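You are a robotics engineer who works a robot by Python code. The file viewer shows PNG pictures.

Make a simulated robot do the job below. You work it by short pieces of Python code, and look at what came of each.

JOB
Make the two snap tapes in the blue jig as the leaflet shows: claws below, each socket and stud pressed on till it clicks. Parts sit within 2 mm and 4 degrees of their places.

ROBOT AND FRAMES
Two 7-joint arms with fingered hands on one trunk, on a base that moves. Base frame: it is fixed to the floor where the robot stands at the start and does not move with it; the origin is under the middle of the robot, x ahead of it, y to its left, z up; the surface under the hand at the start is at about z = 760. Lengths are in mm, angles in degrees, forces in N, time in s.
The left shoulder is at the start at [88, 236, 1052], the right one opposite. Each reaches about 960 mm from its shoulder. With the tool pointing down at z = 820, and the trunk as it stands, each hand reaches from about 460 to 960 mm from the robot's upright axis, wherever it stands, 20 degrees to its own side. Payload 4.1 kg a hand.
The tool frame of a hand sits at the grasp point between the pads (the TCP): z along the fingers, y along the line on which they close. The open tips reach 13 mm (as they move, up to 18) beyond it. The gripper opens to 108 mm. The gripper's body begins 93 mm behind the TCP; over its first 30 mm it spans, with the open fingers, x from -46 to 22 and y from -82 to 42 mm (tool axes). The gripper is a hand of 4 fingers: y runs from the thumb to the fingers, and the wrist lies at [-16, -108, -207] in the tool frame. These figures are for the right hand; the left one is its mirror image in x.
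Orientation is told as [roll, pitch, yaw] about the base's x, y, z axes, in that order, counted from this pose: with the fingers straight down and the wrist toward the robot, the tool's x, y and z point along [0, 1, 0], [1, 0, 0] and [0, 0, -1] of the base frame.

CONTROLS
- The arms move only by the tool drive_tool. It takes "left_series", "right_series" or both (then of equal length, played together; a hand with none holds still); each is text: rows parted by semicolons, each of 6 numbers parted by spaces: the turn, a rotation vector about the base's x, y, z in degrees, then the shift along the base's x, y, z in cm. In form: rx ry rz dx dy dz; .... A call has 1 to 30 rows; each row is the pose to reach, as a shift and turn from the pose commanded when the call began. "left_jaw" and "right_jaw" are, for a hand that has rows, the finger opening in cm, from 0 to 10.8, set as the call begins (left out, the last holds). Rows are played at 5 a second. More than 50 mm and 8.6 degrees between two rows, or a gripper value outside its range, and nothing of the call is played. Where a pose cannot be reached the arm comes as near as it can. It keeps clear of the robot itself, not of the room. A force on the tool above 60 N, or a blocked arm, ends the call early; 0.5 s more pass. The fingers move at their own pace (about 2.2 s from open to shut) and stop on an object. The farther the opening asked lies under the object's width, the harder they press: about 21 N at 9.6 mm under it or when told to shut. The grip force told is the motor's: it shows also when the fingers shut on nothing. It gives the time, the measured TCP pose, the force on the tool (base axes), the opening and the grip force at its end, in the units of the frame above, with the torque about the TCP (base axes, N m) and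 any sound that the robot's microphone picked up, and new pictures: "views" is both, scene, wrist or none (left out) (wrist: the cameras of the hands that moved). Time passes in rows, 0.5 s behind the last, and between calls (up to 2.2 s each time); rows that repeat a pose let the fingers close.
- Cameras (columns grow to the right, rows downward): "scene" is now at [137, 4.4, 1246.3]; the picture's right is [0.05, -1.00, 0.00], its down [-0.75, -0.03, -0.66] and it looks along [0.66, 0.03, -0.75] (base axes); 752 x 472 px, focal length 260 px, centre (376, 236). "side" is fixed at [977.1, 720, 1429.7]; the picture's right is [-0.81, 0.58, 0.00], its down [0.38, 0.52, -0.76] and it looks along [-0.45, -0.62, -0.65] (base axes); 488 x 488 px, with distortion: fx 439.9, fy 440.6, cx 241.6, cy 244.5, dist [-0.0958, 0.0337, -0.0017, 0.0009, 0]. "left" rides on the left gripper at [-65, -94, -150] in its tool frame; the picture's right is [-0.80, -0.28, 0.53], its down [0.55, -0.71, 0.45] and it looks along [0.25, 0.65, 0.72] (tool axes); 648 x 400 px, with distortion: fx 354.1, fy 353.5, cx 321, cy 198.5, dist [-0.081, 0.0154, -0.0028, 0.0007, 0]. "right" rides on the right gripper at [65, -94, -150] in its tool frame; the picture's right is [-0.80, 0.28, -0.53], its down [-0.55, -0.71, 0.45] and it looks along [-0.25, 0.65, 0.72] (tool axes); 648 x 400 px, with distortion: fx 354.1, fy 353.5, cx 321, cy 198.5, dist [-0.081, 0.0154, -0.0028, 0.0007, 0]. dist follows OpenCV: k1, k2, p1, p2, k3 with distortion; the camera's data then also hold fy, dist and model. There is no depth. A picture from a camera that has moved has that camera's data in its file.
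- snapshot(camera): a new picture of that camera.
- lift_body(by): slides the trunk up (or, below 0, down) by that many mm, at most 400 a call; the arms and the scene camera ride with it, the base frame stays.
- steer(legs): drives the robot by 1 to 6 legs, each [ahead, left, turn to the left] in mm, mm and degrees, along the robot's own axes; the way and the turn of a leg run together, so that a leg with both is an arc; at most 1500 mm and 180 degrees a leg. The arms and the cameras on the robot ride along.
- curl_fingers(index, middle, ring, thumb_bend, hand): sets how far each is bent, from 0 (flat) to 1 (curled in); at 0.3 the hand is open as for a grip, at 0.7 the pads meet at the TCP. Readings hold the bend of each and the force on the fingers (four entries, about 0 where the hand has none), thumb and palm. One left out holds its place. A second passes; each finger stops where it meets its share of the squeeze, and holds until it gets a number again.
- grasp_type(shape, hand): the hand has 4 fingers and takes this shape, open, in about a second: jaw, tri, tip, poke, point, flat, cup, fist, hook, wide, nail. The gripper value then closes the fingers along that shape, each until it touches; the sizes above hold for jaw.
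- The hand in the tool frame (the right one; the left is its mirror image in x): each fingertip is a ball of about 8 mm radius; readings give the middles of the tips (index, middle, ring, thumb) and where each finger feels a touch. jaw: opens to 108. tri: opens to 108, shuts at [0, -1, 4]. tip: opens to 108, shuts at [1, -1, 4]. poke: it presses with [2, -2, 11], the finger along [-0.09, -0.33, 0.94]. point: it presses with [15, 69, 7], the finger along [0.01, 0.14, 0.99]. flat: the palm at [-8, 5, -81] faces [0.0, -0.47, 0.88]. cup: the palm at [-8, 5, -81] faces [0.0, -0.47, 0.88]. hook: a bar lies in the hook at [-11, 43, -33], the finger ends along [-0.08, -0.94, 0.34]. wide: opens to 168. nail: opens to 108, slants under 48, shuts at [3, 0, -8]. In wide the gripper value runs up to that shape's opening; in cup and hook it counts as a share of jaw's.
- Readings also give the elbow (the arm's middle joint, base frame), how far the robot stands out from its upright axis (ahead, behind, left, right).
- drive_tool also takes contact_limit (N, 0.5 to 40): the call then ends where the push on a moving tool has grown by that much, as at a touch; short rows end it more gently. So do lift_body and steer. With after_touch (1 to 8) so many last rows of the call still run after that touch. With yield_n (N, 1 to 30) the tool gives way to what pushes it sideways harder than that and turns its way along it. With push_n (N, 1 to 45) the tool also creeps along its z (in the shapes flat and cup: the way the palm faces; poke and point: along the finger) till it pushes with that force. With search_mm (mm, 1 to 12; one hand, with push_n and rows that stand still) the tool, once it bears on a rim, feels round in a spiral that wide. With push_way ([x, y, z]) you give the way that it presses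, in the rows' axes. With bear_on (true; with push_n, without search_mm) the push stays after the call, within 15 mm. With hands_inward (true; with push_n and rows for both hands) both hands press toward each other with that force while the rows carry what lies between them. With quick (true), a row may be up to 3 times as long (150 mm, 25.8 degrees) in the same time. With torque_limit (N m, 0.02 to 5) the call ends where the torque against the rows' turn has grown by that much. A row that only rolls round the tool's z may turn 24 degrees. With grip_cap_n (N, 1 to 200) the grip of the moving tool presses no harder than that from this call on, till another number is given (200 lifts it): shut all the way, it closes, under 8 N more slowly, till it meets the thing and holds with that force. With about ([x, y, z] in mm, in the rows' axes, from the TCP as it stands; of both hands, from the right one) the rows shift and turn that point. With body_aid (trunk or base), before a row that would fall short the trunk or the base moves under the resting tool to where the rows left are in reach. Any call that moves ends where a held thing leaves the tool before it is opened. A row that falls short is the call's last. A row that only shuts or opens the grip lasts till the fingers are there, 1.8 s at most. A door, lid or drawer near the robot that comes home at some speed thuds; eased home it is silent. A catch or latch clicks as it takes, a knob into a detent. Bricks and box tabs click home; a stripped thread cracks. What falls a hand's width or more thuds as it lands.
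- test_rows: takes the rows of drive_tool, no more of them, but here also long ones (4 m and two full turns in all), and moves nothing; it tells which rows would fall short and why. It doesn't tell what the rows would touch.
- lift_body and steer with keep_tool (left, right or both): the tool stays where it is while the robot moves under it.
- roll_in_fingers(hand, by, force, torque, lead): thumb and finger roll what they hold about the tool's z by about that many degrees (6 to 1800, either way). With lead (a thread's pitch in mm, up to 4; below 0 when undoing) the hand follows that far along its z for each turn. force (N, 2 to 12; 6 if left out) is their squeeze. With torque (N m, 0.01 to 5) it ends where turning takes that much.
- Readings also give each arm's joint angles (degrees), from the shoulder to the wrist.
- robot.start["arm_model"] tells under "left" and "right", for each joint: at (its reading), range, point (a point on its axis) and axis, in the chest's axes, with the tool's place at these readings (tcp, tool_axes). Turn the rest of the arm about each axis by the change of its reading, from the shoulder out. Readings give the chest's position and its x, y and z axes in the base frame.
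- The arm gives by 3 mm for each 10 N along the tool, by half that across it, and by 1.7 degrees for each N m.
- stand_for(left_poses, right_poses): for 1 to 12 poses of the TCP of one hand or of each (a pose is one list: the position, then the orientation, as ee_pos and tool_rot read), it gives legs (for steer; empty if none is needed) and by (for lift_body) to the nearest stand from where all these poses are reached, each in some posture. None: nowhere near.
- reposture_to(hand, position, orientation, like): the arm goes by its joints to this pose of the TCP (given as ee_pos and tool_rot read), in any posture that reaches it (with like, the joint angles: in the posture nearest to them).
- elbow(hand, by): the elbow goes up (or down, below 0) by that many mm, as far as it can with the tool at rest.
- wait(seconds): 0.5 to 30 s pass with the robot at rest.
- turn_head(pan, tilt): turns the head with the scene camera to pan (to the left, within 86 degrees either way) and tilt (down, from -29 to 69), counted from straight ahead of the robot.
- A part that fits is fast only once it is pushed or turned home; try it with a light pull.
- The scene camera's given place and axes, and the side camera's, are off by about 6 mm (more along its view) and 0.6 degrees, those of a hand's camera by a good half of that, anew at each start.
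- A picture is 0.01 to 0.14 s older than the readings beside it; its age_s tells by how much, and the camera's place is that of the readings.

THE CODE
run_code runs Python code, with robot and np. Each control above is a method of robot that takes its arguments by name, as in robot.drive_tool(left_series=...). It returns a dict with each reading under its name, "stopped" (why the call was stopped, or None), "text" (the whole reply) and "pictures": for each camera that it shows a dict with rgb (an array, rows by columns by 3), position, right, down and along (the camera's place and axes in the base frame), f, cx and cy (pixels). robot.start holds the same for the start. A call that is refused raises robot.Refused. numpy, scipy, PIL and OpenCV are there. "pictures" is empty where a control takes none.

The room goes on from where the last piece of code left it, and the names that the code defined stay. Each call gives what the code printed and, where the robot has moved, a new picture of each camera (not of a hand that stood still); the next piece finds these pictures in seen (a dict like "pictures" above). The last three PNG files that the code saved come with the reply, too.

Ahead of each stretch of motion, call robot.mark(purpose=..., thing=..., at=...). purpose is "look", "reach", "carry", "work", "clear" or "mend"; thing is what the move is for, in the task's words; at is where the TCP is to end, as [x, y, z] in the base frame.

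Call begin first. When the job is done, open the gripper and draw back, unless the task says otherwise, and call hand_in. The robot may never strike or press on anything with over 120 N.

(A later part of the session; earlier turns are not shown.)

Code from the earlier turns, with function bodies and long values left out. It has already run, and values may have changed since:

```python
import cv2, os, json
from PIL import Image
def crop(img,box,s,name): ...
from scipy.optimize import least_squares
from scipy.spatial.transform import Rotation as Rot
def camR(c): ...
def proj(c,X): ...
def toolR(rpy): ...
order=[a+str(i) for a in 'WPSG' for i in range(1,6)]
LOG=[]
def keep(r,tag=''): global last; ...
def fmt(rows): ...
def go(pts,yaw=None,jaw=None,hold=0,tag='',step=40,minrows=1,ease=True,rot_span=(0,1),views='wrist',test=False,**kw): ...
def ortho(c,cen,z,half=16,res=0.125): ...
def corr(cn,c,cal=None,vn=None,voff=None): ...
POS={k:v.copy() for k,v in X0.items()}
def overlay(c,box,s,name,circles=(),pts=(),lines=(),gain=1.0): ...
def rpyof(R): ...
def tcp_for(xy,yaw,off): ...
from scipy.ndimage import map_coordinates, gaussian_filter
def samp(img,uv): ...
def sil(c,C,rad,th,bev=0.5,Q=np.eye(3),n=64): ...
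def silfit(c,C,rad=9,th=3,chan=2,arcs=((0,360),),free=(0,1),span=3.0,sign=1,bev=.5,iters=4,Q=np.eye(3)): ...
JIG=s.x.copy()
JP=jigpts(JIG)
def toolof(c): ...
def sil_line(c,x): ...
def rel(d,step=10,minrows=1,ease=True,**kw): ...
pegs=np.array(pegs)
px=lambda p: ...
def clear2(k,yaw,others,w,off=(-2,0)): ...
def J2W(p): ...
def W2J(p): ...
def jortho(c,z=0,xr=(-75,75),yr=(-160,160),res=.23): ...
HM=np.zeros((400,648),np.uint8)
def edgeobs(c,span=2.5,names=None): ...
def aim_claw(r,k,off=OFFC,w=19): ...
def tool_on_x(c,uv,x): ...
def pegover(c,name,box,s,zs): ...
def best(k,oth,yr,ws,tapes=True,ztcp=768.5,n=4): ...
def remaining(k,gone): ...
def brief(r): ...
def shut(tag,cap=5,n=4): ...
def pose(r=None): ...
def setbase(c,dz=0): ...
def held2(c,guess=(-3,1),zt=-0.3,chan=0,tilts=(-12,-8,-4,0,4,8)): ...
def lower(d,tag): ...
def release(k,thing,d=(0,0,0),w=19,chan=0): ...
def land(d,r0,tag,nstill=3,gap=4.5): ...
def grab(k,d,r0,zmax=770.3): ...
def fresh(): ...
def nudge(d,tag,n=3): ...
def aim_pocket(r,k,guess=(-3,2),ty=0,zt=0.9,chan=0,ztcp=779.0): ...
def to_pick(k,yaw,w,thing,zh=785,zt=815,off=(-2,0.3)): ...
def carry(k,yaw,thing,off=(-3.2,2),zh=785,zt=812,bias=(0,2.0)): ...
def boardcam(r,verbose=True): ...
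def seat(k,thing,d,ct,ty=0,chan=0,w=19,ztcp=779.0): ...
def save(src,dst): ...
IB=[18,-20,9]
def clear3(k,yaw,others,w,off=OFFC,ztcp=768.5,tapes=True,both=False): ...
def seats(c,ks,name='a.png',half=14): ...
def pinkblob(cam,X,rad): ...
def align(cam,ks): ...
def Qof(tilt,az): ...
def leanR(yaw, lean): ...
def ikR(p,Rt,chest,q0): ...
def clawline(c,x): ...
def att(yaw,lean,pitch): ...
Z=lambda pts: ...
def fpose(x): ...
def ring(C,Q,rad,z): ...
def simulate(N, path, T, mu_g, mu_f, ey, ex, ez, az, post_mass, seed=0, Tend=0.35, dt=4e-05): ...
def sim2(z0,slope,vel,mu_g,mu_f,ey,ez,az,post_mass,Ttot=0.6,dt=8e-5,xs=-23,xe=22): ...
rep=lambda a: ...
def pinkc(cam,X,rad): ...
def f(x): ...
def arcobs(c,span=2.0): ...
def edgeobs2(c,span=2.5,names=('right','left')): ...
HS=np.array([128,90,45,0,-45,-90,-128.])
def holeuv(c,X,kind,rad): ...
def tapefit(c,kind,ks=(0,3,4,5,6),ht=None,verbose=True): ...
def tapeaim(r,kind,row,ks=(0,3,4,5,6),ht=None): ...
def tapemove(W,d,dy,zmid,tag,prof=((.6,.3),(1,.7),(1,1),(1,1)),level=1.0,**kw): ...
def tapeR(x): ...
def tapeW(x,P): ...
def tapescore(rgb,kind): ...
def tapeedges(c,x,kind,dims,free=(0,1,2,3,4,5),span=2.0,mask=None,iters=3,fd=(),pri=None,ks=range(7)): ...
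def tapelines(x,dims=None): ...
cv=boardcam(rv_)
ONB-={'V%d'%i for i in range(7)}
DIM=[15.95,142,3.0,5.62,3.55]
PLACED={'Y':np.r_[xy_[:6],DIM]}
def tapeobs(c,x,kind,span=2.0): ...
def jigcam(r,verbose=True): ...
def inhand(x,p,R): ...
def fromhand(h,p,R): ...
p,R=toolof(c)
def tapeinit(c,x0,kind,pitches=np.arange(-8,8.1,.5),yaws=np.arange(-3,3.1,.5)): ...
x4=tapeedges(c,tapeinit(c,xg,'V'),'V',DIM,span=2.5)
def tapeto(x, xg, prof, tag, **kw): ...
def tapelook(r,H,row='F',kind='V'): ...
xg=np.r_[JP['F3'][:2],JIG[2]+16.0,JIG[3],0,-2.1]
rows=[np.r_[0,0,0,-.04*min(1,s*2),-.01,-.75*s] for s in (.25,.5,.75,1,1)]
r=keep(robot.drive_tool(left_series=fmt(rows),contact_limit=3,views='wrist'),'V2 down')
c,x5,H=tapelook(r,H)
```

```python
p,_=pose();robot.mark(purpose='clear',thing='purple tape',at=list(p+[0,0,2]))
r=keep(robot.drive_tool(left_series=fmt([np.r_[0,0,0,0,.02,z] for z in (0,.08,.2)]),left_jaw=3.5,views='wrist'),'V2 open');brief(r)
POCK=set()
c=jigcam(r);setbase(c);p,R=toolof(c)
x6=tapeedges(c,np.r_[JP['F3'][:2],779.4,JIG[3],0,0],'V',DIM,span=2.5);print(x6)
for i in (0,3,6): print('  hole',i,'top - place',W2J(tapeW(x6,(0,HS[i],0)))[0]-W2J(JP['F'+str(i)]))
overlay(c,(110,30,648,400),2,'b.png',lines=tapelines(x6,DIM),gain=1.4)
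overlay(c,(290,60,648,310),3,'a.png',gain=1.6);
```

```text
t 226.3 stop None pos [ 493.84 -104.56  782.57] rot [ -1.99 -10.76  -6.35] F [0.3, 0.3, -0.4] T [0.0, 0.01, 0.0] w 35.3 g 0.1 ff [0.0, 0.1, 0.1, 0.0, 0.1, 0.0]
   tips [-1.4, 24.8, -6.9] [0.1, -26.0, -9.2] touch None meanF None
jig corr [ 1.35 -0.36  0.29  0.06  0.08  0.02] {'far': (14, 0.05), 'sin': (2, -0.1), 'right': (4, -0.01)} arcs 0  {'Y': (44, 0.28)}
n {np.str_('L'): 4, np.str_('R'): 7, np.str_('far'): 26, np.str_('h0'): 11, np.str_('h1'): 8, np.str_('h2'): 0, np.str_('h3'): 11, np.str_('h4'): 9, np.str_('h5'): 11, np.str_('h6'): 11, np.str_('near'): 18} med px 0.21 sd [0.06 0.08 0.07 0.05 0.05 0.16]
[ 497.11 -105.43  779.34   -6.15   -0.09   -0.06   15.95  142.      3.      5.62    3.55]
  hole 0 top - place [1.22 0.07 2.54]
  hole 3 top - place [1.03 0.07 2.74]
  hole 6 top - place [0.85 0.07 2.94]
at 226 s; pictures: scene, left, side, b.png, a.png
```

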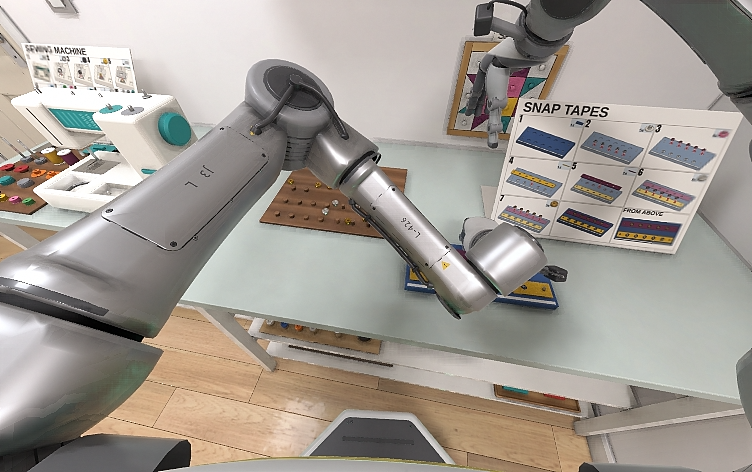

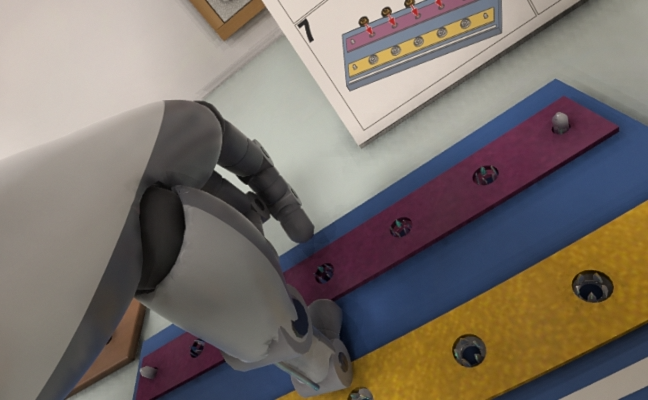

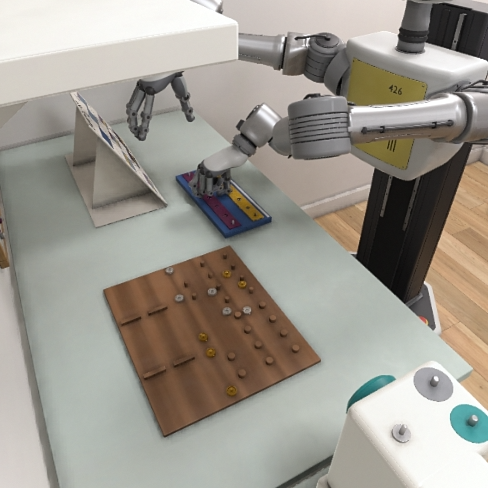

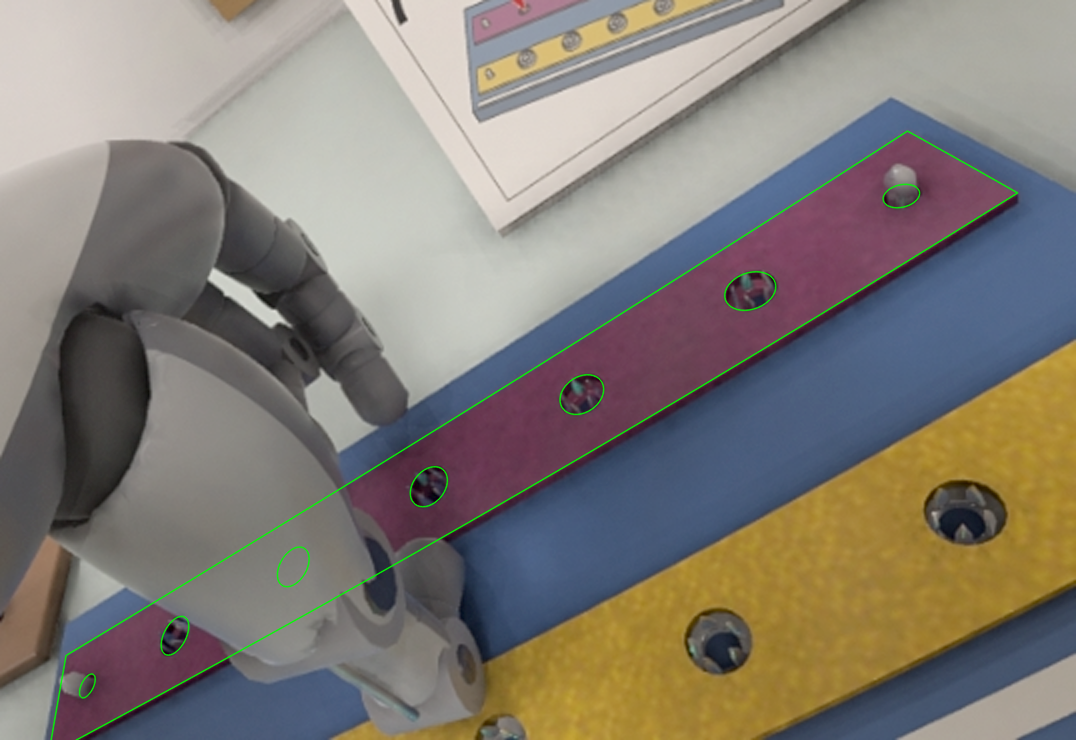

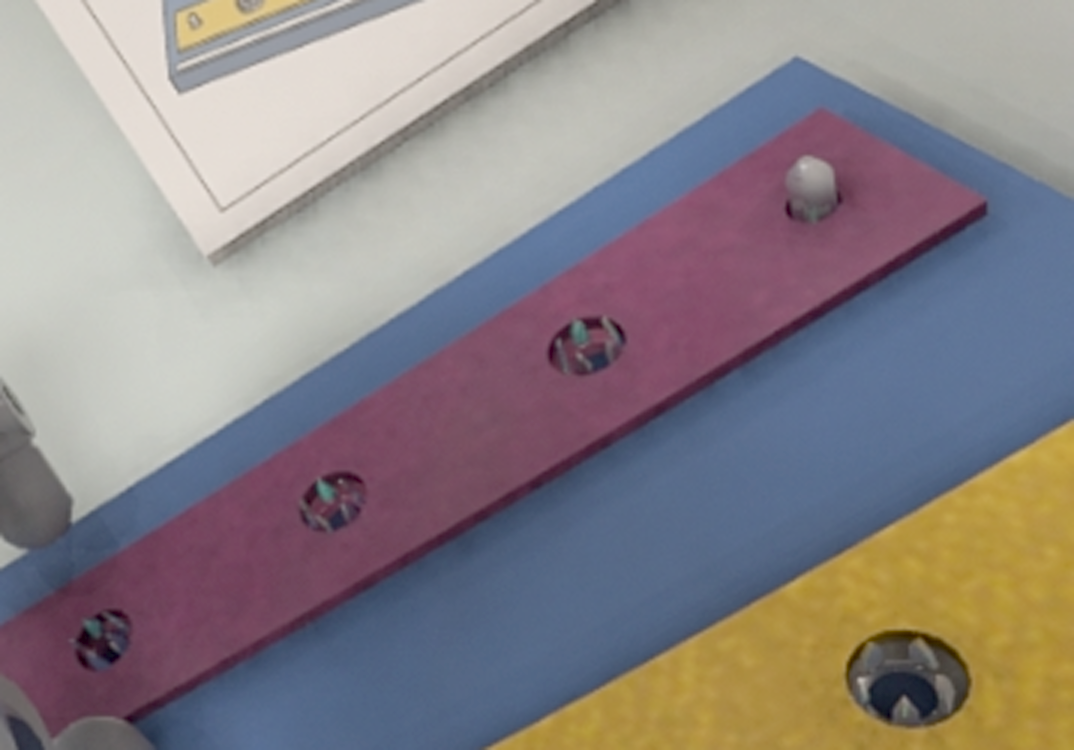

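```python
PLACED['V']=np.r_[J2W([W2J(x6[:3])[0]-.3,0.05,2.8])[0],JIG[3]-.05,0,0,DIM]
PLACED['Y'][2]=JIG[2]+2.8
def bestviews(k,n=4):
    out=[]
    for tg,rr in LOG:
        pc=rr.get('pictures',{}).get('left')
        if pc is None or tg=='snap': continue
        cc=corr('left',pc);Xc=(POS[k]-cc['position'])@camR(cc).T
        if Xc[2]<60 or np.hypot(*Xc[:2])>1.1*Xc[2]: continue
        uv=proj(cc,POS[k])[0]
        if not(30<uv[0]<618 and 30<uv[1]<370) or HM[int(uv[1])-20:int(uv[1])+20,int(uv[0])-20:int(uv[0])+20].any(): continue
        v=cc['position']-POS[k];out.append((np.linalg.norm(v),np.degrees(np.arctan2(v[2],np.hypot(*v[:2]))),tg,cc,uv))
    return out
def sheet(ks,name,pick):
    rows=[]
    for k in ks:
        o=bestviews(k);o=pick(o);ims=[]
        for D,el,tg,cc,uv in o:
            x0,y0=(uv-28).astype(int);im=cv2.resize(cc['rgb'][y0:y0+56,x0:x0+56],None,fx=5,fy=5,interpolation=cv2.INTER_CUBIC);im=(255*(im/255.)**(1/1.3)).astype(np.uint8)
            cv2.putText(im,'%s %d %d'%(k,D,el),(4,16),0,.55,(0,255,255),1);ims.append(im)
        while len(ims)<4: ims.append(np.zeros((280,280,3),np.uint8))
        rows.append(np.hstack(ims))
    Image.fromarray(np.vstack(rows)).save(name)
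def pk(o):
    a=sorted(o,key=lambda t:t[0])[:1];res=a
    for lo,hi in ((50,62),(40,50),(20,40)):
        b=sorted([t for t in o if lo<t[1]<=hi],key=lambda t:t[0])[:1];res+=b
    return res
sheet(['S1','S3','S4','S5'],'a.png',pk);sheet(['G2','G3','G4','G5'],'b.png',pk)
rr=[x for tg,x in LOG if tg=='F5 hover'][-1];crop(rr['pictures']['left']['rgb'],(230,5,430,135),6,'c.png')
```

```text
at 226 s; pictures: a.png, b.png, c.png
```

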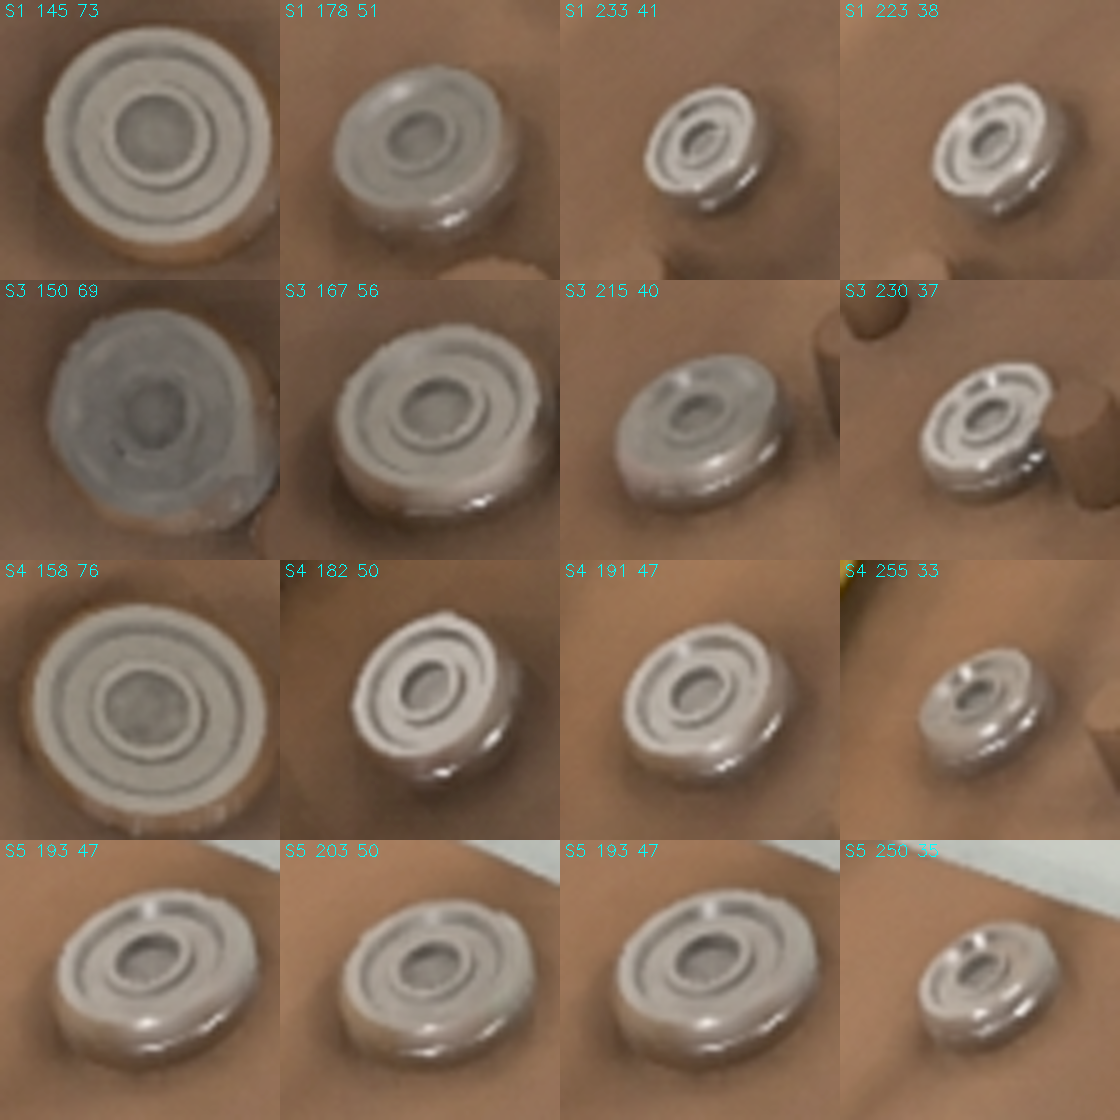

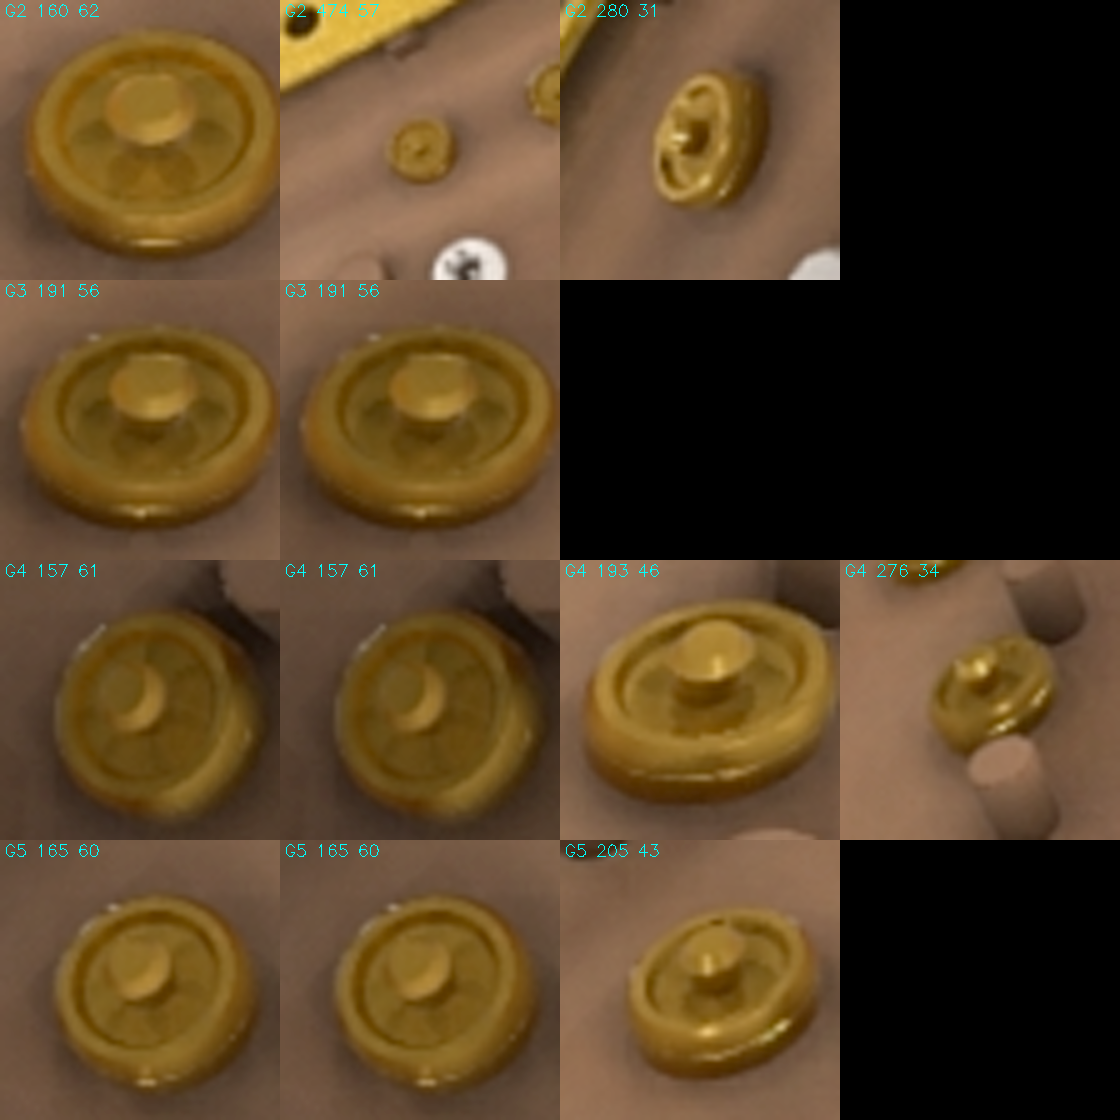

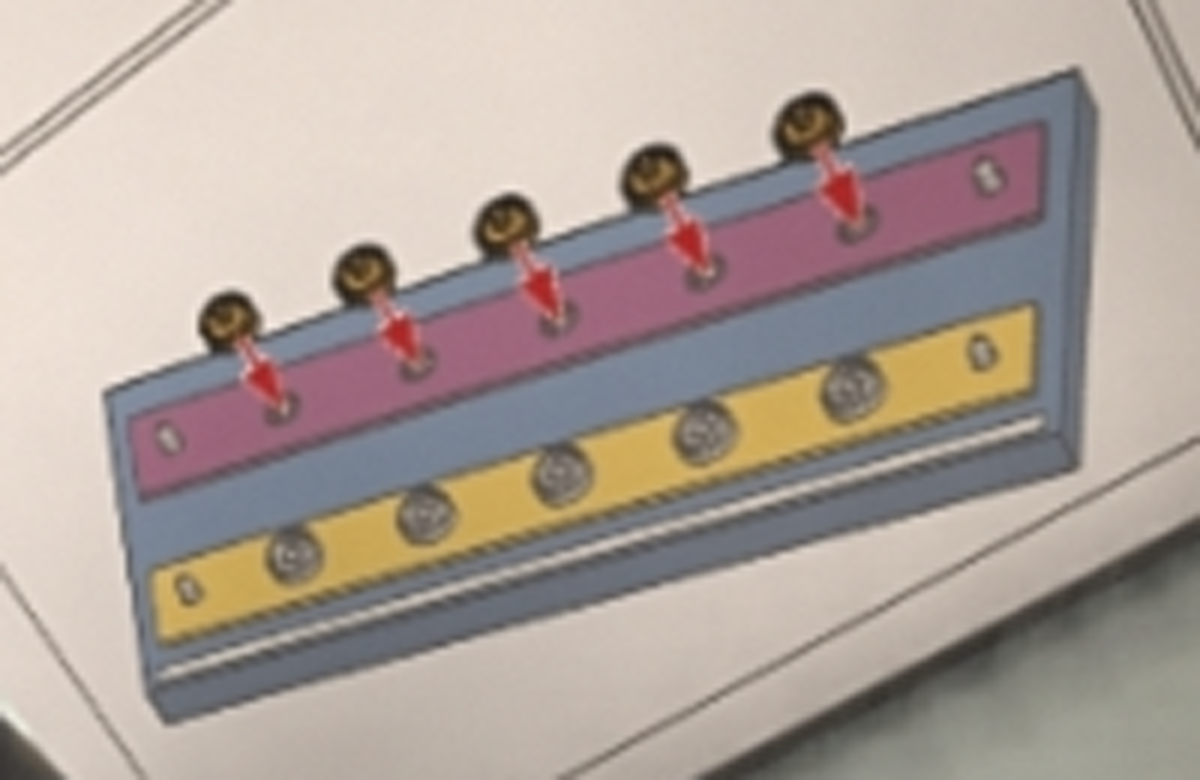

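```python
print(IB)
uT=np.array([np.sin(np.radians(7.45)),np.cos(np.radians(7.45))]);vT=np.array([uT[1],-uT[0]])
RAIL=[(*(POS[t+'3'][:2]+uT*s+vT*a),3.8,775.2) for t in 'YV' for s in (-65,65) for a in np.linspace(-20,20,11)]
def fingers(c,R,w):
    out=[]
    for yy in (w/2+7.8,15.5):
        for i,(A,B,ra,rb) in enumerate((((-2.2,yy,-7.3),(-2,yy+IB[0],IB[1]),8,IB[2]),((-0.9,-yy,-9),(2.3,-yy-24.5,-18.3),8,9.7))):
            s=np.linspace(0,1,14);out.append((i,c+(np.outer(1-s,A)+np.outer(s,B))@R.T,ra+(rb-ra)*s))
    return out
def clr(c,R,w,ob):
    ob=np.array(ob);m=[1e9,1e9]
    for i,F,rr in fingers(c,R,w):
        dr=np.maximum(np.linalg.norm(F[:,None,:2]-ob[None,:,:2],axis=2)-ob[:,2],0);dz=np.maximum(F[:,None,2]-ob[:,3],0)
        m[i]=min(m[i],(np.hypot(dr,dz)-rr[:,None]).min())
    return min(m)
def boardob(others):
    ob=[(*p[:2],6.8 if p[1]>240 else 4.5,774.7 if p[1]>240 else 779) for p in pegs]+RAIL
    for o in others: ob+=[(*POS[o][:2],9,773),(*POS[o][:2],2.8,776.5 if o[0]=='G' else 773)]
    return ob
ALL=[k for k in order if k[0] in 'SG']
ys=np.arange(-100,12,5)
print('    ',' '.join('%4d'%y for y in ys))
for k in ALL:
    oth=[o for o in ALL if o!=k and (k[0]=='S' or o[0]=='G')]
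    ob=boardob(oth)
    print(k,' ',' '.join('%4.1f'%min(9.9,clr(np.r_[tcp_for(POS[k],y,(-1.5,0)),768.5],toolR([0,0,y]),22,ob)) for y in ys))
o,GX,GY=ortho(cv,[790,180],775,(90,110),0.25);Image.fromarray(o).save('a.png');print(np.round(RAIL[5],1),np.round(RAIL[0],1))
```

```text
[20, -18, 9]
     -100  -95  -90  -85  -80  -75  -70  -65  -60  -55  -50  -45  -40  -35  -30  -25  -20  -15  -10   -5    0    5   10
S1   -1.2 -0.4 -1.9 -3.3 -4.5 -5.1 -5.2 -5.2 -5.2 -5.2 -5.2 -5.2 -4.9 -4.1 -2.8 -1.4  0.0  0.6  1.6  3.0  4.8  6.8  8.0
S2    5.1  7.6  6.8  4.2  2.1  0.8  0.3  0.7  1.9  3.0  1.7  0.5 -0.9 -2.5 -4.1 -5.6 -6.8 -6.9 -6.9 -6.9 -6.9 -6.9 -6.9
S3    4.3  4.6  1.8 -0.8 -3.0 -4.4 -4.8 -4.8 -4.2 -2.6 -0.2  2.4  1.8  0.5 -0.8 -2.3 -3.7 -4.8 -6.1 -7.5 -8.1 -8.3 -8.3
S4    9.9  9.9  9.9  9.9  9.9  9.9  8.4  6.5  4.5  2.4  0.2 -2.1 -4.3 -6.2 -7.2 -7.3 -7.2 -6.8 -5.3 -3.2 -1.6 -2.7 -3.3
S5    9.9  9.9  7.5  5.4  4.1  3.9  4.6  6.3  8.6  9.9  9.9  9.9  9.9  9.9  9.9  9.9  9.9  9.9  9.9  9.9  9.9  9.9  9.9
G1    9.9  9.9  9.9  9.9  9.9  9.9  9.9  9.9  9.9  9.9  9.9  9.9  9.9  9.9  9.9  9.9  9.9  9.9  9.9  8.1  5.9  3.7  1.7
G2   -1.2 -0.7 -0.1  0.8  2.0  3.6  3.5  1.6  0.0 -1.0 -1.5 -1.6 -1.5 -2.4 -3.4 -3.9 -3.9 -3.4 -2.3 -0.8  1.0  3.0  5.0
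G3   -2.0 -2.0 -1.2  0.3  1.2  2.6  4.3  6.3  8.5  9.9  9.9  9.9  9.9  9.9  9.9  9.9  9.9  9.9  9.9  9.9  9.9  9.9  9.7
G4   -7.0 -5.7 -7.6 -8.3 -8.3 -8.3 -7.7 -6.5 -4.6 -2.7 -0.7  1.3  3.2  3.5  2.2  1.7  2.0  3.2  5.2  5.4  4.2  3.0  1.7
G5    6.6  4.6  3.1  2.0  0.5 -1.0 -3.3 -5.0 -5.9 -6.0 -5.8 -4.8 -2.9 -4.5 -5.3 -5.6 -5.1 -4.0 -2.0 -0.6 -2.4 -4.3 -6.3
[783.8 157.    3.8 775.2] [763.9 159.6   3.8 775.2]
at 226 s; pictures: a.png
```

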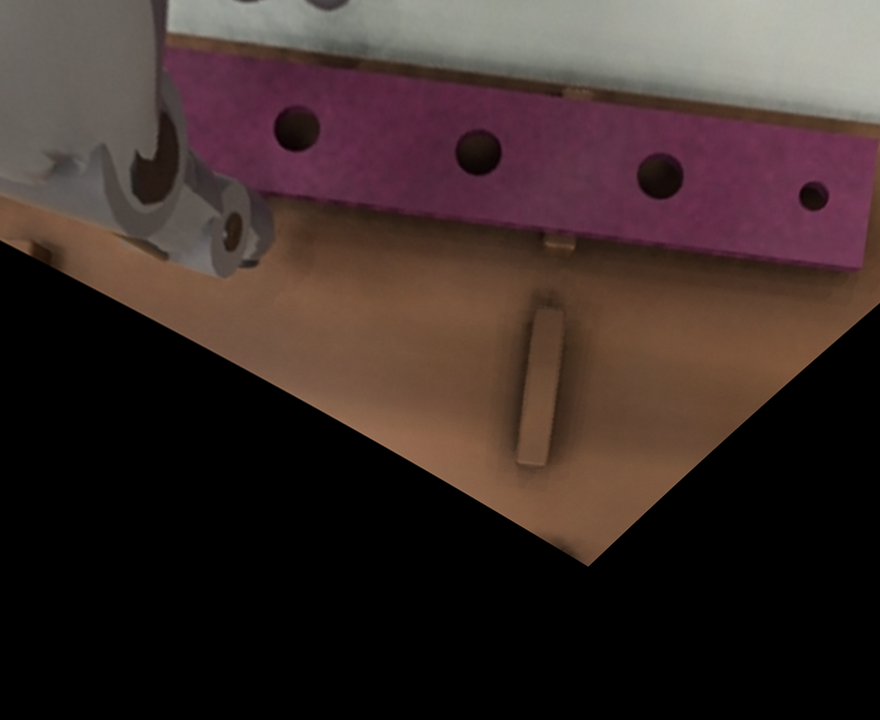

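```python
def getr(tag,i=-1): return [x for tg,x in LOG if tg==tag][i]
sv=(dict(PLACED),set(POCK));PLACED.clear();POCK={k for k in JP if k[1] in '12345'}
def clawoff(cc,k):
    ch=2 if k[0]=='N' else 0
    wts=[1,.5,0] if k[0]=='N' else [1,0,0]
    x,e=silfit(cc,JP[k]+[0,0,-.2],8.6,.4,wts,((0,360),),bev=.1,free=(0,1,3),span=2.5);return x,e
for tg in ['PX hover','PX land','F5 open']:
    cc=jigcam(getr(tg),False)
    for k in ['N1','N2','N3','N4','N5','F2','F3','F4','F5']:
        uv=proj(cc,JP[k])[0]
        if not(25<uv[0]<620 and 25<uv[1]<378) or HM[int(uv[1])-12:int(uv[1])+12,int(uv[0])-12:int(uv[0])+12].any(): continue
        x,e=clawoff(cc,k);print(tg,k,x[:2]-JP[k][:2],round(x[3],2),round(e,2))
cc=jigcam([x for tg,x in LOG if tg=='snap'][-2],False);seats(cc,['N1','N2','N3','N4','N5','F2','F3','F4'],'a.png',half=12)
PLACED.update(sv[0]);POCK=set()
PV=PLACED.pop('V');POCK={'F3','F4','F5'};cc=jigcam(getr('V2 lift'));POCK=set();PLACED['V']=PV
for k in ['F3','F4','F5']:
    x,e=clawoff(cc,k);print('lift',k,x[:2]-JP[k][:2],round(x[3],2),round(e,2))
seats(jigcam(getr('V2 open')),['N3','N4','N5','F1','F3','F4','F5'],'b.png',half=10)
```

```text
PX hover N2 [ 0.11 -0.14] 8.76 0.13
PX hover N3 [-1.04 -0.01] 8.67 0.2
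PX hover N4 [-0.47  0.44] 8.65 0.24
PX hover F2 [-0.65  0.37] 8.56 0.26
PX hover F3 [-0.25  0.21] 8.7 0.14
PX hover F4 [-0.54  0.51] 8.63 0.27
PX hover F5 [-0.71  0.08] 7.63 0.49
PX land N2 [ 0.11 -0.22] 8.77 0.18
PX land N3 [-0.63  0.28] 8.3 0.21
PX land N4 [-0.48  0.59] 8.6 0.29
PX land F2 [-0.81  0.46] 8.58 0.27
PX land F3 [-0.29  0.27] 8.71 0.21
PX land F4 [-0.6   0.58] 8.69 0.29
PX land F5 [-1.01  0.77] 8.07 0.4
jig corr [ 0.35 -1.15 -0.45 -0.01  0.07 -0.02] {'far': (2, 0.05)} arcs 13 0.11 {'Y': (33, 0.24)}
lift F3 [0.24 0.07] 8.79 0.12
lift F4 [-0.52  0.53] 8.73 0.18
lift F5 [-0.66 -0.18] 8.23 0.12
jig corr [ 1.31 -0.44  0.09  0.07  0.06  0.05] {'far': (15, -0.1), 'sin': (2, -0.13), 'right': (4, 0.15)} arcs 0  {'Y': (45, 0.3), 'V': (71, 0.27)}
at 226 s; pictures: a.png, b.png
```

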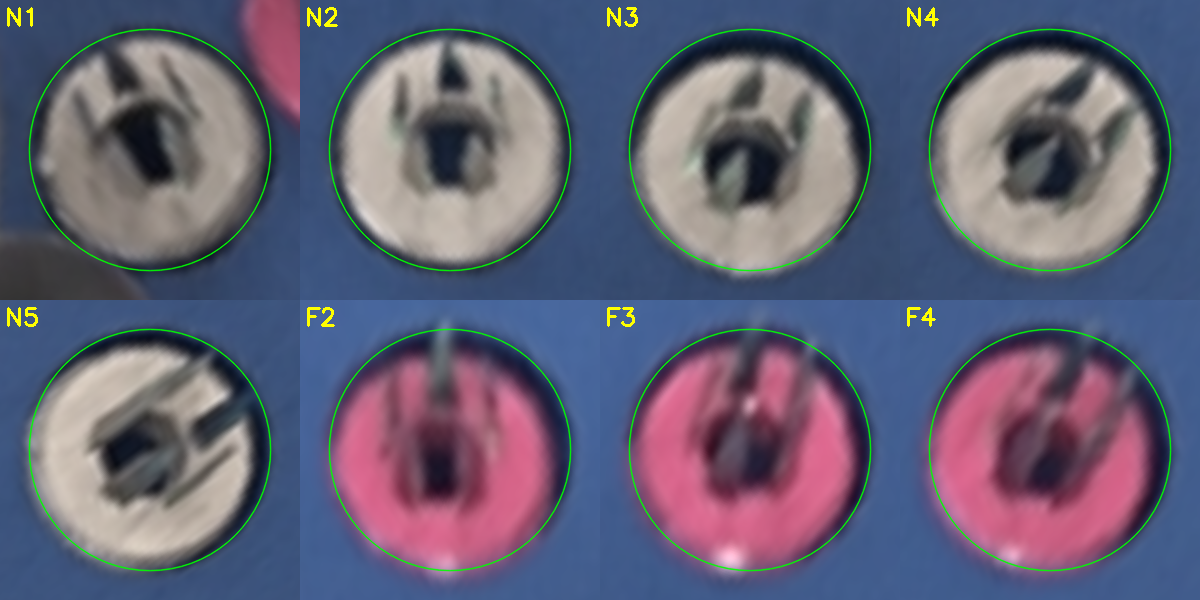

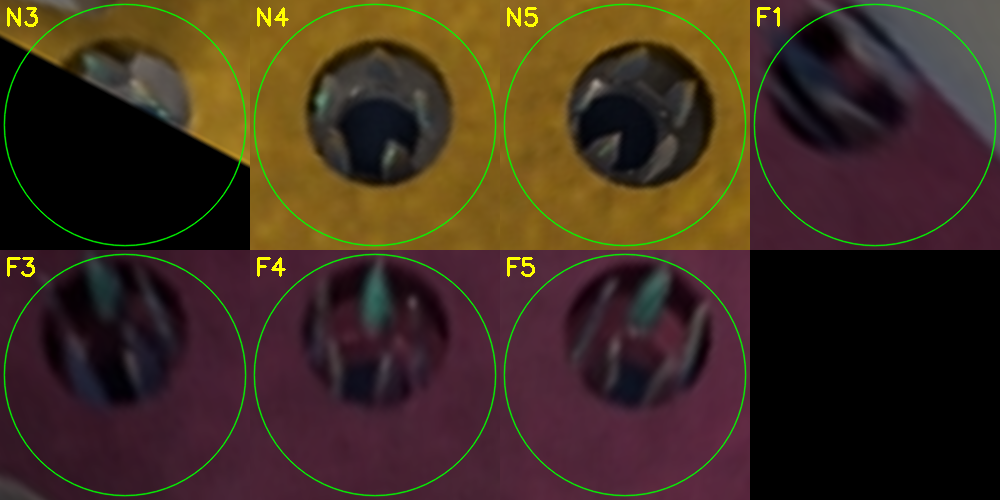

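```python
CO={'N1':(.1,.1),'N2':(.1,-.15),'N3':(-.8,.1),'N4':(-.5,.4),'N5':(-.3,.6),'F1':(-.3,.2),'F2':(-.5,.3),'F3':(0,.1),'F4':(-.5,.5),'F5':(-.5,0)}
def chanof(c,kind,bg):
    f=c['rgb'].astype(float);R_,G_,B_=f[...,0],f[...,1],f[...,2]
    if kind=='S': return B_-0.3*R_
    return G_-0.75*B_-0.2*R_
def symfit(c,X,kind,r0=2.0,r1=10.5,rng=3.0,mask=None,Q=np.eye(3),ret=False,img=None):
    img=chanof(c,kind,None) if img is None else img
    a=np.radians(np.arange(0,360,5));rs=np.arange(r0,r1,.2);U=np.stack([np.cos(a),np.sin(a),0*a],1)@Q.T
    mk=None if mask is None else mask.astype(float)
    def prof(xy):
        uv=proj(c,(np.r_[xy,X[2]]+rs[None,:,None]*U[:,None,:]).reshape(-1,3)).reshape(len(a),len(rs),2)
        v=samp(img,uv);w=np.ones_like(v) if mk is None else 1-np.clip(samp(mk,uv)*2,0,1)
        g=np.gradient(gaussian_filter(v,(0,1.2),mode='nearest'),axis=1);g=np.sign(g)*np.abs(g)**.7
        return (g*w).sum(0)/(w.sum(0)+3),(v*w).sum(0)/(w.sum(0)+1e-6)
    sc=lambda xy:-(prof(xy)[0]**2*np.sqrt(rs)).sum()
    G=[(sc(X[:2]+[i,j]),i,j) for i in np.arange(-rng,rng+.01,.5) for j in np.arange(-rng,rng+.01,.5)];_,i,j=min(G)
    from scipy.optimize import minimize
    x0=X[:2]+[i,j];s=minimize(sc,x0,method='Nelder-Mead',options=dict(xatol=.02,fatol=1e-3,initial_simplex=[x0,x0+[.3,0],x0+[0,.3]]))
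    P=np.r_[s.x,X[2]]
    return (P,-s.fun,rs,prof(s.x)[1]) if ret else (P,-s.fun)
ONB_keep=set(ONB);ONB|={t+str(i) for t in 'YV' for i in range(7)}|{t+str(i) for t in 'WP' for i in range(1,6)}
CAMS={}
def bc(tg,rr):
    if id(rr) not in CAMS: CAMS[id(rr)]=boardcam(rr,False)
    return CAMS[id(rr)]
iY=[i for i,(tg,_) in enumerate(LOG) if tg=='Y low'][0]
TOP={}
for k in ALL:
    rays=[];seen_=set()
    for tg,rr in LOG[:iY+1]:
        pc=rr.get('pictures',{}).get('left')
        if pc is None or not any(s in tg for s in('hover','over','land','low')): continue
        cc=corr('left',pc);Xc=(POS[k]-cc['position'])@camR(cc).T
        if Xc[2]<60 or np.hypot(*Xc[:2])>1.05*Xc[2] or np.linalg.norm(Xc)>260 or toolof(cc)[0][0]<560: continue
        uv=proj(cc,POS[k])[0]
        if not(30<uv[0]<618 and 30<uv[1]<370) or HM[int(uv[1])-20:int(uv[1])+20,int(uv[0])-20:int(uv[0])+20].any(): continue
        cc=bc(tg,rr);P,s=symfit(cc,np.r_[POS[k][:2],772.5],k[0],r0=2 if k[0]=='S' else 5.5);rays.append((cc['position'],(P-cc['position'])/np.linalg.norm(P-cc['position']),s,cc))
    if len(rays)>=2:
        f=lambda X:np.concatenate([np.cross(X-o,d) for o,d,_,_ in rays]+[[(X[2]-772.5)*.02]])
        s=least_squares(f,POS[k],loss='soft_l1',f_scale=.2);TOP[k]=s.x
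        print(k,len(rays),s.x,'res',round(np.median(abs(s.fun)),2),'sd',np.sqrt(np.diag(np.linalg.inv(s.jac.T@s.jac)))*.2,'dPOS',s.x[:2]-POS[k][:2])
ONB.clear();ONB|=ONB_keep
```

```text
S1 8 [674.19 238.3  772.96] res 0.04 sd [0.12 0.1  0.2 ] dPOS [0.09 0.5 ]
S2 4 [641.09 259.39 772.55] res 0.04 sd [0.19 0.35 0.42] dPOS [0.11 0.35]
S3 9 [668.8  176.68 772.88] res 0.05 sd [0.11 0.12 0.2 ] dPOS [-0.17  0.53]
S4 9 [733.   153.01 773.01] res 0.05 sd [0.12 0.1  0.2 ] dPOS [0.15 0.19]
S5 6 [709.55  69.23 772.81] res 0.04 sd [0.2  0.16 0.24] dPOS [-0.64  0.52]
G1 2 [767.22 387.48 768.55] res 0.01 sd [2.01 0.91 5.51] dPOS [0.68 0.31]
G2 2 [753.21 300.44 769.77] res 0.01 sd [1.43 2.13 5.17] dPOS [ 0.53 -0.57]
G4 6 [606.27 195.39 772.33] res 0.08 sd [0.15 0.13 0.24] dPOS [-0.19  0.46]
no board marks
G5 6 [614.38 150.75 773.48] res 0.12 sd [0.34 0.22 0.5 ] dPOS [-0.77  0.6 ]
at 226 s; pictures: none, as the robot has not moved
```

```python
for k in ALL:
    POS[k]=np.r_[TOP[k][:2] if k in TOP and k not in('G1','G2') else POS[k][:2],772.9]
OFS=(-1.6,0.2)
def to_part(k,yaw,w,thing,zh=787,zt=815,z1=22):
    p,_=pose();t=tcp_for(POS[k],yaw,OFS)
    robot.mark(purpose='reach',thing=thing,at=[*t,768.5])
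    u=(t-p[:2])/np.linalg.norm(t-p[:2])
    path=[[*p[:2],max(p[2]+z1*.6,802)],[*(p[:2]+u*35),zt+3],[*(t-u*35),zt],[*t,zh+14],[*t,zh]]
    tr=go(path,yaw,test=True,step=45,rot_span=(.08,.85))['text']
    if not tr.startswith('every'): print(tr);raise RuntimeError('reach')
    return go(path,yaw,jaw=w,step=45,rot_span=(.08,.85),tag=k+' hover')
def ringline(P,rad,Q=np.eye(3)):
    a=np.linspace(0,2*np.pi,60);return np.array(P)+np.c_[rad*np.cos(a),rad*np.sin(a),0*a]@Q.T
def handmask(c,r):
    m=HM.astype(np.uint8).copy();p,R=toolof(c)
    for i,dv in ((0,(0,20,-11)),(3,(3,-24,-9))):
        for s in np.linspace(0,1,5):
            X=p+R@(np.array(r['left_fingertips'][i])+np.array(dv)*s);uv=proj(c,X)[0];rad=354*8.6/np.linalg.norm(X-c['position'])
            cv2.circle(m,(int(uv[0]),int(uv[1])),int(rad+1),1,-1)
    return m
def aim_part(r,k,c=None):
    c=corr('left',r['pictures']['left']) if c is None else c;p,R=toolof(c)
    m=np.zeros((400,648),np.uint8);m[:,:300]=HM[:,:300]
    for i,dv in ((0,(0,20,-11)),(3,(3,-24,-9))):
        for s in np.linspace(0,1,5):
            X=p+R@(np.array(r['left_fingertips'][i])+np.array(dv)*s);uv=proj(c,X)[0];cv2.circle(m,(int(uv[0]),int(uv[1])),int(354*8.6/np.linalg.norm(X-c['position'])+1),1,-1)
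    P,s=symfit(c,POS[k],k[0],r0=2 if k[0]=='S' else 5.5,rng=3.5,mask=m)
    d=np.r_[P[:2]-(p+R@np.r_[OFS,0])[:2],767.7-p[2]]
    print('part-map',P-POS[k],'score',round(s,1),'d',d,'tcp',p,'in tool',(P-p)@R)
    T_=p+np.array(r['left_fingertips'])@R.T
    overlay(c,(240,190,440,380),5,'a.png',circles=[(np.r_[T_[i][:2]+d[:2],773],7,(255,255,0)) for i in (0,3)]+[(P,8.7,(0,255,0)),(P,3.2,(0,255,0))],gain=1.2)
    return d,P
r=to_part('S5',-10,22,'silver socket');d,P=aim_part(r,'S5')
```

```text
t 228.7 stop None pos [708.67  72.06 786.26] rot [ -0.03  -0.12 -10.28] F [0.0, -0.4, -0.1] T [0.0, 0.02, -0.03] w 21.8 g 0.0 ff [0.1, 0.1, 0.1, 0.1, 0.1, 0.0]
   tips [-1.7, 18.9, -6.8] [-0.3, -18.9, -8.5] touch None meanF None
part-map [-3.2   0.02  0.  ] score 139.7 d [ -2.24  -1.19 -18.56] tcp [708.67  72.06 786.26] in tool [-3.17 -1.81 13.36]
at 229 s; pictures: scene, left, side, a.png
```

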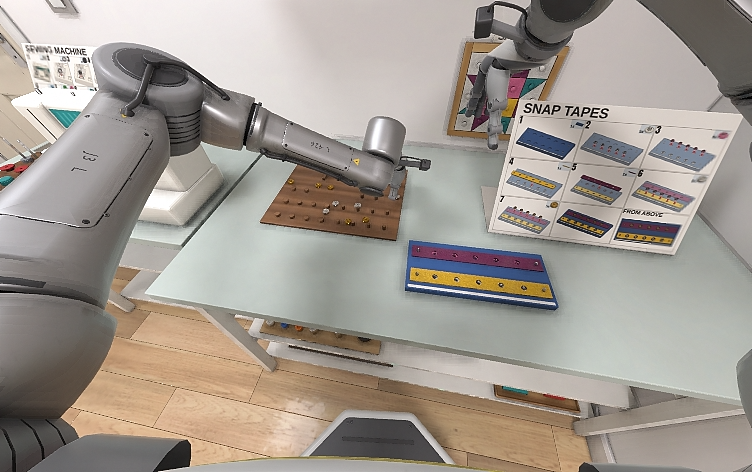

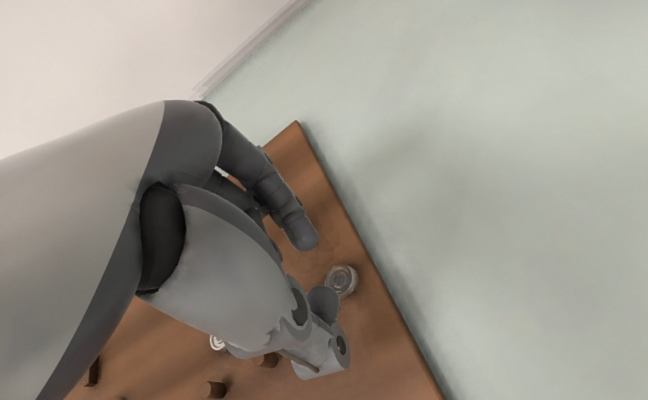

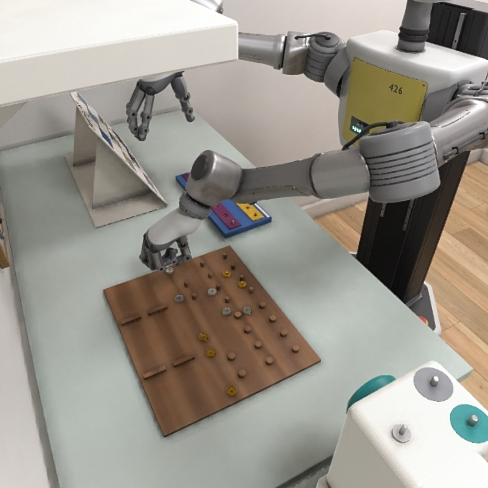

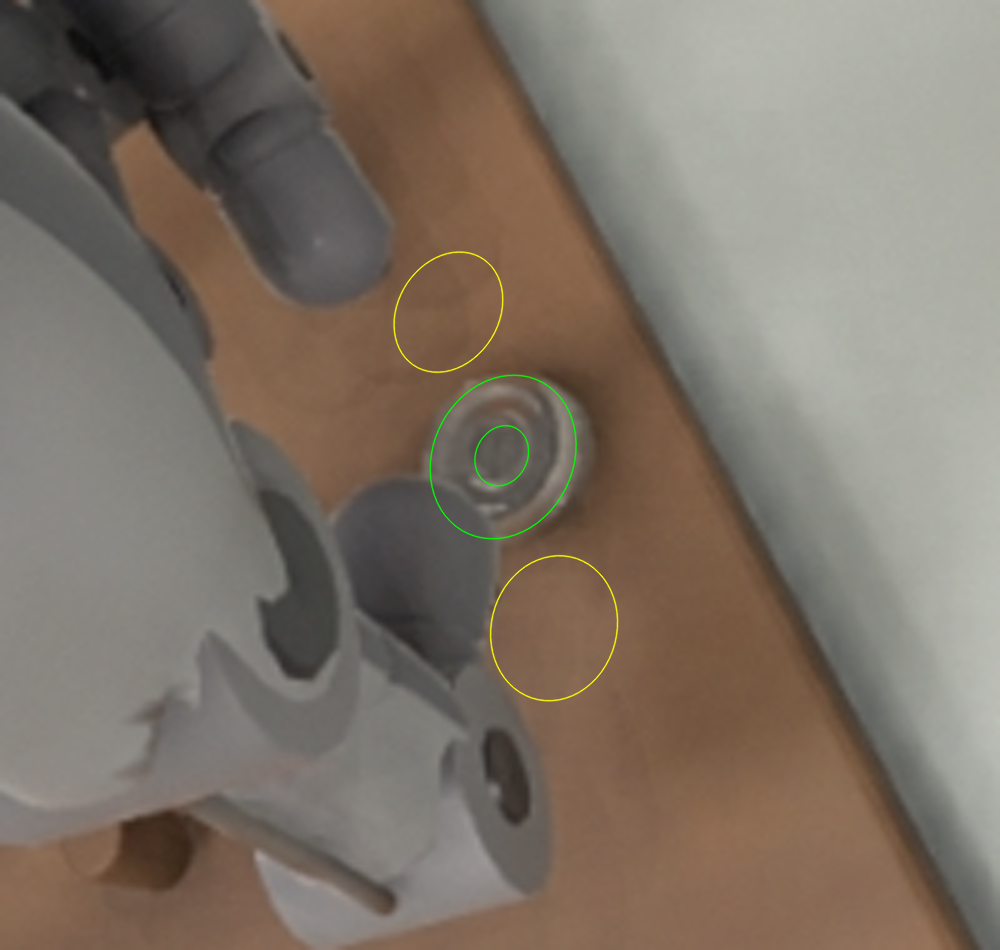

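```python
c=corr('left',r['pictures']['left'])
def zoom(c,P,name='b.png',rings=(8.7,7.2,3.2),extra=()):
    o,_,_=ortho(c,P,P[2],15,0.05);o=(255*(o/255.)**(1/1.4)).astype(np.uint8);o2=o.copy();n=o.shape[0]
    for rad in rings: cv2.circle(o2,(n*8-8,n*8-8),int(rad/.05*16),(0,255,0),1,cv2.LINE_AA,4)
    for Q,rad in extra: cv2.circle(o2,(int((n/2-.5-(Q[1]-P[1])/.05)*16),int((n/2-.5-(Q[0]-P[0])/.05)*16)),int(rad/.05*16),(255,0,0),1,cv2.LINE_AA,4)
    Image.fromarray(np.hstack([o2,o])).save(name)
zoom(c,P)
print(r['left_ee_pos'],toolof(c)[0])
```

```text
[708.8, 71.4, 786.5] [708.67  72.06 786.26]
at 229 s; pictures: b.png
```

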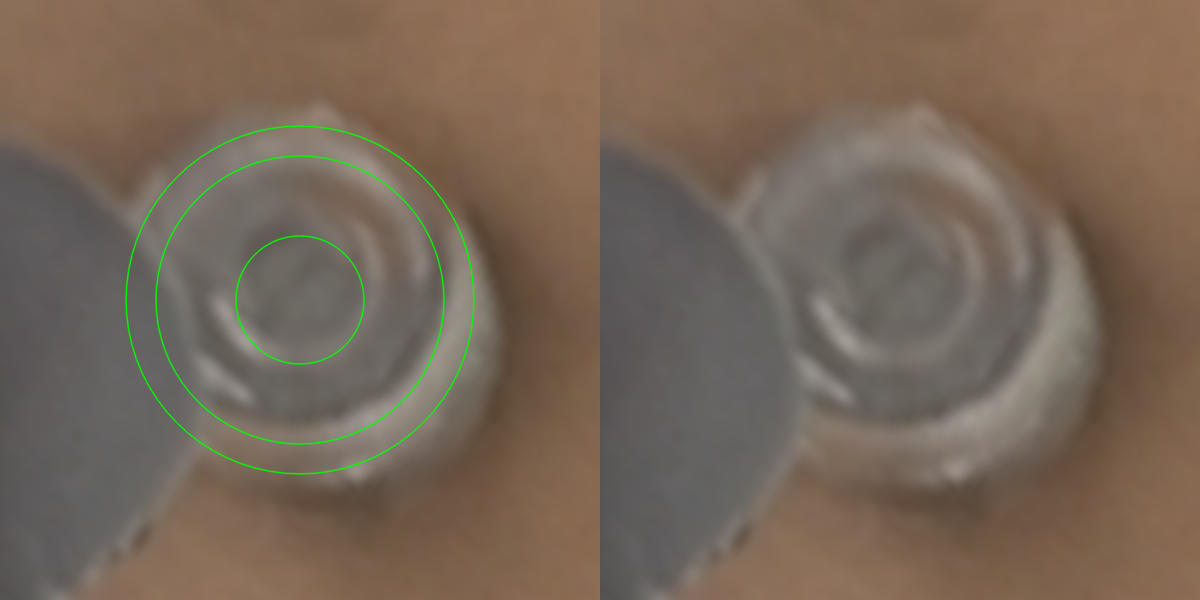

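```python
def edgefit(c,P,kind,arcs=((0,360),),rng=2.5,mask=None,rad=9.0,th=5.9,bev=1.0,Q=np.eye(3),inner=True,wi=.6,dirs=None):
    # P: centre of the top face; scores colour edges across the outline and across the top's inner rings
    f=np.log(c['rgb'].astype(float)+12);f=np.stack([f.mean(2)*.6,(f[...,2]-f[...,0])*1.3,(f[...,1]-(f[...,0]+f[...,2])/2)*1.5],2)
    mk=None if mask is None else mask.astype(float)
    D=np.eye(3)[:2] if dirs is None else np.array(dirs)
    a=np.radians(np.arange(0,360,6));U=np.stack([np.cos(a),np.sin(a),0*a],1)@Q.T
    def mag(pt,N,h=.6):
        g=np.stack([samp(f[...,j],pt+h*N)-samp(f[...,j],pt-h*N) for j in range(3)],1);v=np.minimum(np.linalg.norm(g,axis=1),.35)**.8
        return v*(1 if mk is None else samp(mk,pt)<.1)
    def sc(q):
        C=P+np.array(q)@D;pt,N,_,ang=sil(c,C-Q[:,2]*th/2,rad,th,bev,Q);m=np.zeros(len(ang),bool)
        for a0,a1 in arcs: m|=((ang-a0)%360)<=(a1-a0)
        s=mag(pt,N)[m].sum()
        if inner:
            rr=6.9;pt=proj(c,C+rr*U);N=proj(c,C+(rr+.3)*U)-pt;N/=np.linalg.norm(N,axis=1)[:,None];s+=wi*mag(pt,N).sum()
        return -s
    G=sorted((sc((i,j)),i,j) for i in np.arange(-rng,rng+.01,.5) for j in np.arange(-rng,rng+.01,.5));_,i,j=G[0]
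    G=sorted((sc((i+u,j+v)),i+u,j+v) for u in np.arange(-.4,.41,.1) for v in np.arange(-.4,.41,.1));s,i,j=G[0]
    return P+np.array([i,j])@D,-s
# calibrate the outline on good views
for k,tg in (('S4','Y low'),('S4','Y over')):
    cc=bc(tg,getr(tg))
    for rad,bev in ((8.7,1),(9,1),(9,1.6),(9.3,1.6)):
        Pq,s=edgefit(cc,TOP[k],'S',rad=rad,bev=bev,inner=False,rng=1);print(k,tg,rad,bev,Pq-TOP[k],round(s,1))
def fmask(c,r,rb=8.3):
    p,R=toolof(c);m=np.zeros((400,648),np.uint8);m[:,:295]=HM[:,:295]
    for i,dv in ((0,(0,20,-11)),(3,(3,-24,-9))):
        for s in np.linspace(0,1,5):
            X=p+R@(np.array(r['left_fingertips'][i])+np.array(dv)*s);uv=proj(c,X)[0];cv2.circle(m,(int(round(uv[0])),int(round(uv[1]))),int(354*rb/np.linalg.norm(X-c['position'])+1.5),1,-1)
    return m
m=fmask(c,r)
for inner in (False,True):
    Pq,s=edgefit(c,P,'S',mask=m,inner=inner,bev=1.3);print(Pq-P,s)
zoom(c,Pq)
```

```text
S4 Y low 8.7 1 [-0.3  0.4  0. ] 18.0
S4 Y low 9 1 [-0.1  0.6  0. ] 14.9
S4 Y low 9 1.6 [-0.2  0.6  0. ] 15.4
S4 Y low 9.3 1.6 [0.  0.9 0. ] 12.9
S4 Y over 8.7 1 [-0.6  0.1  0. ] 17.2
S4 Y over 9 1 [-0.3  0.6  0. ] 14.4
S4 Y over 9 1.6 [-0.5  0.2  0. ] 15.0
S4 Y over 9.3 1.6 [-0.4  1.   0. ] 12.8
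[0.7 0.2 0. ] 11.184300888397683
[0.7 0.  0. ] 15.598995258441903
at 229 s; pictures: b.png
```

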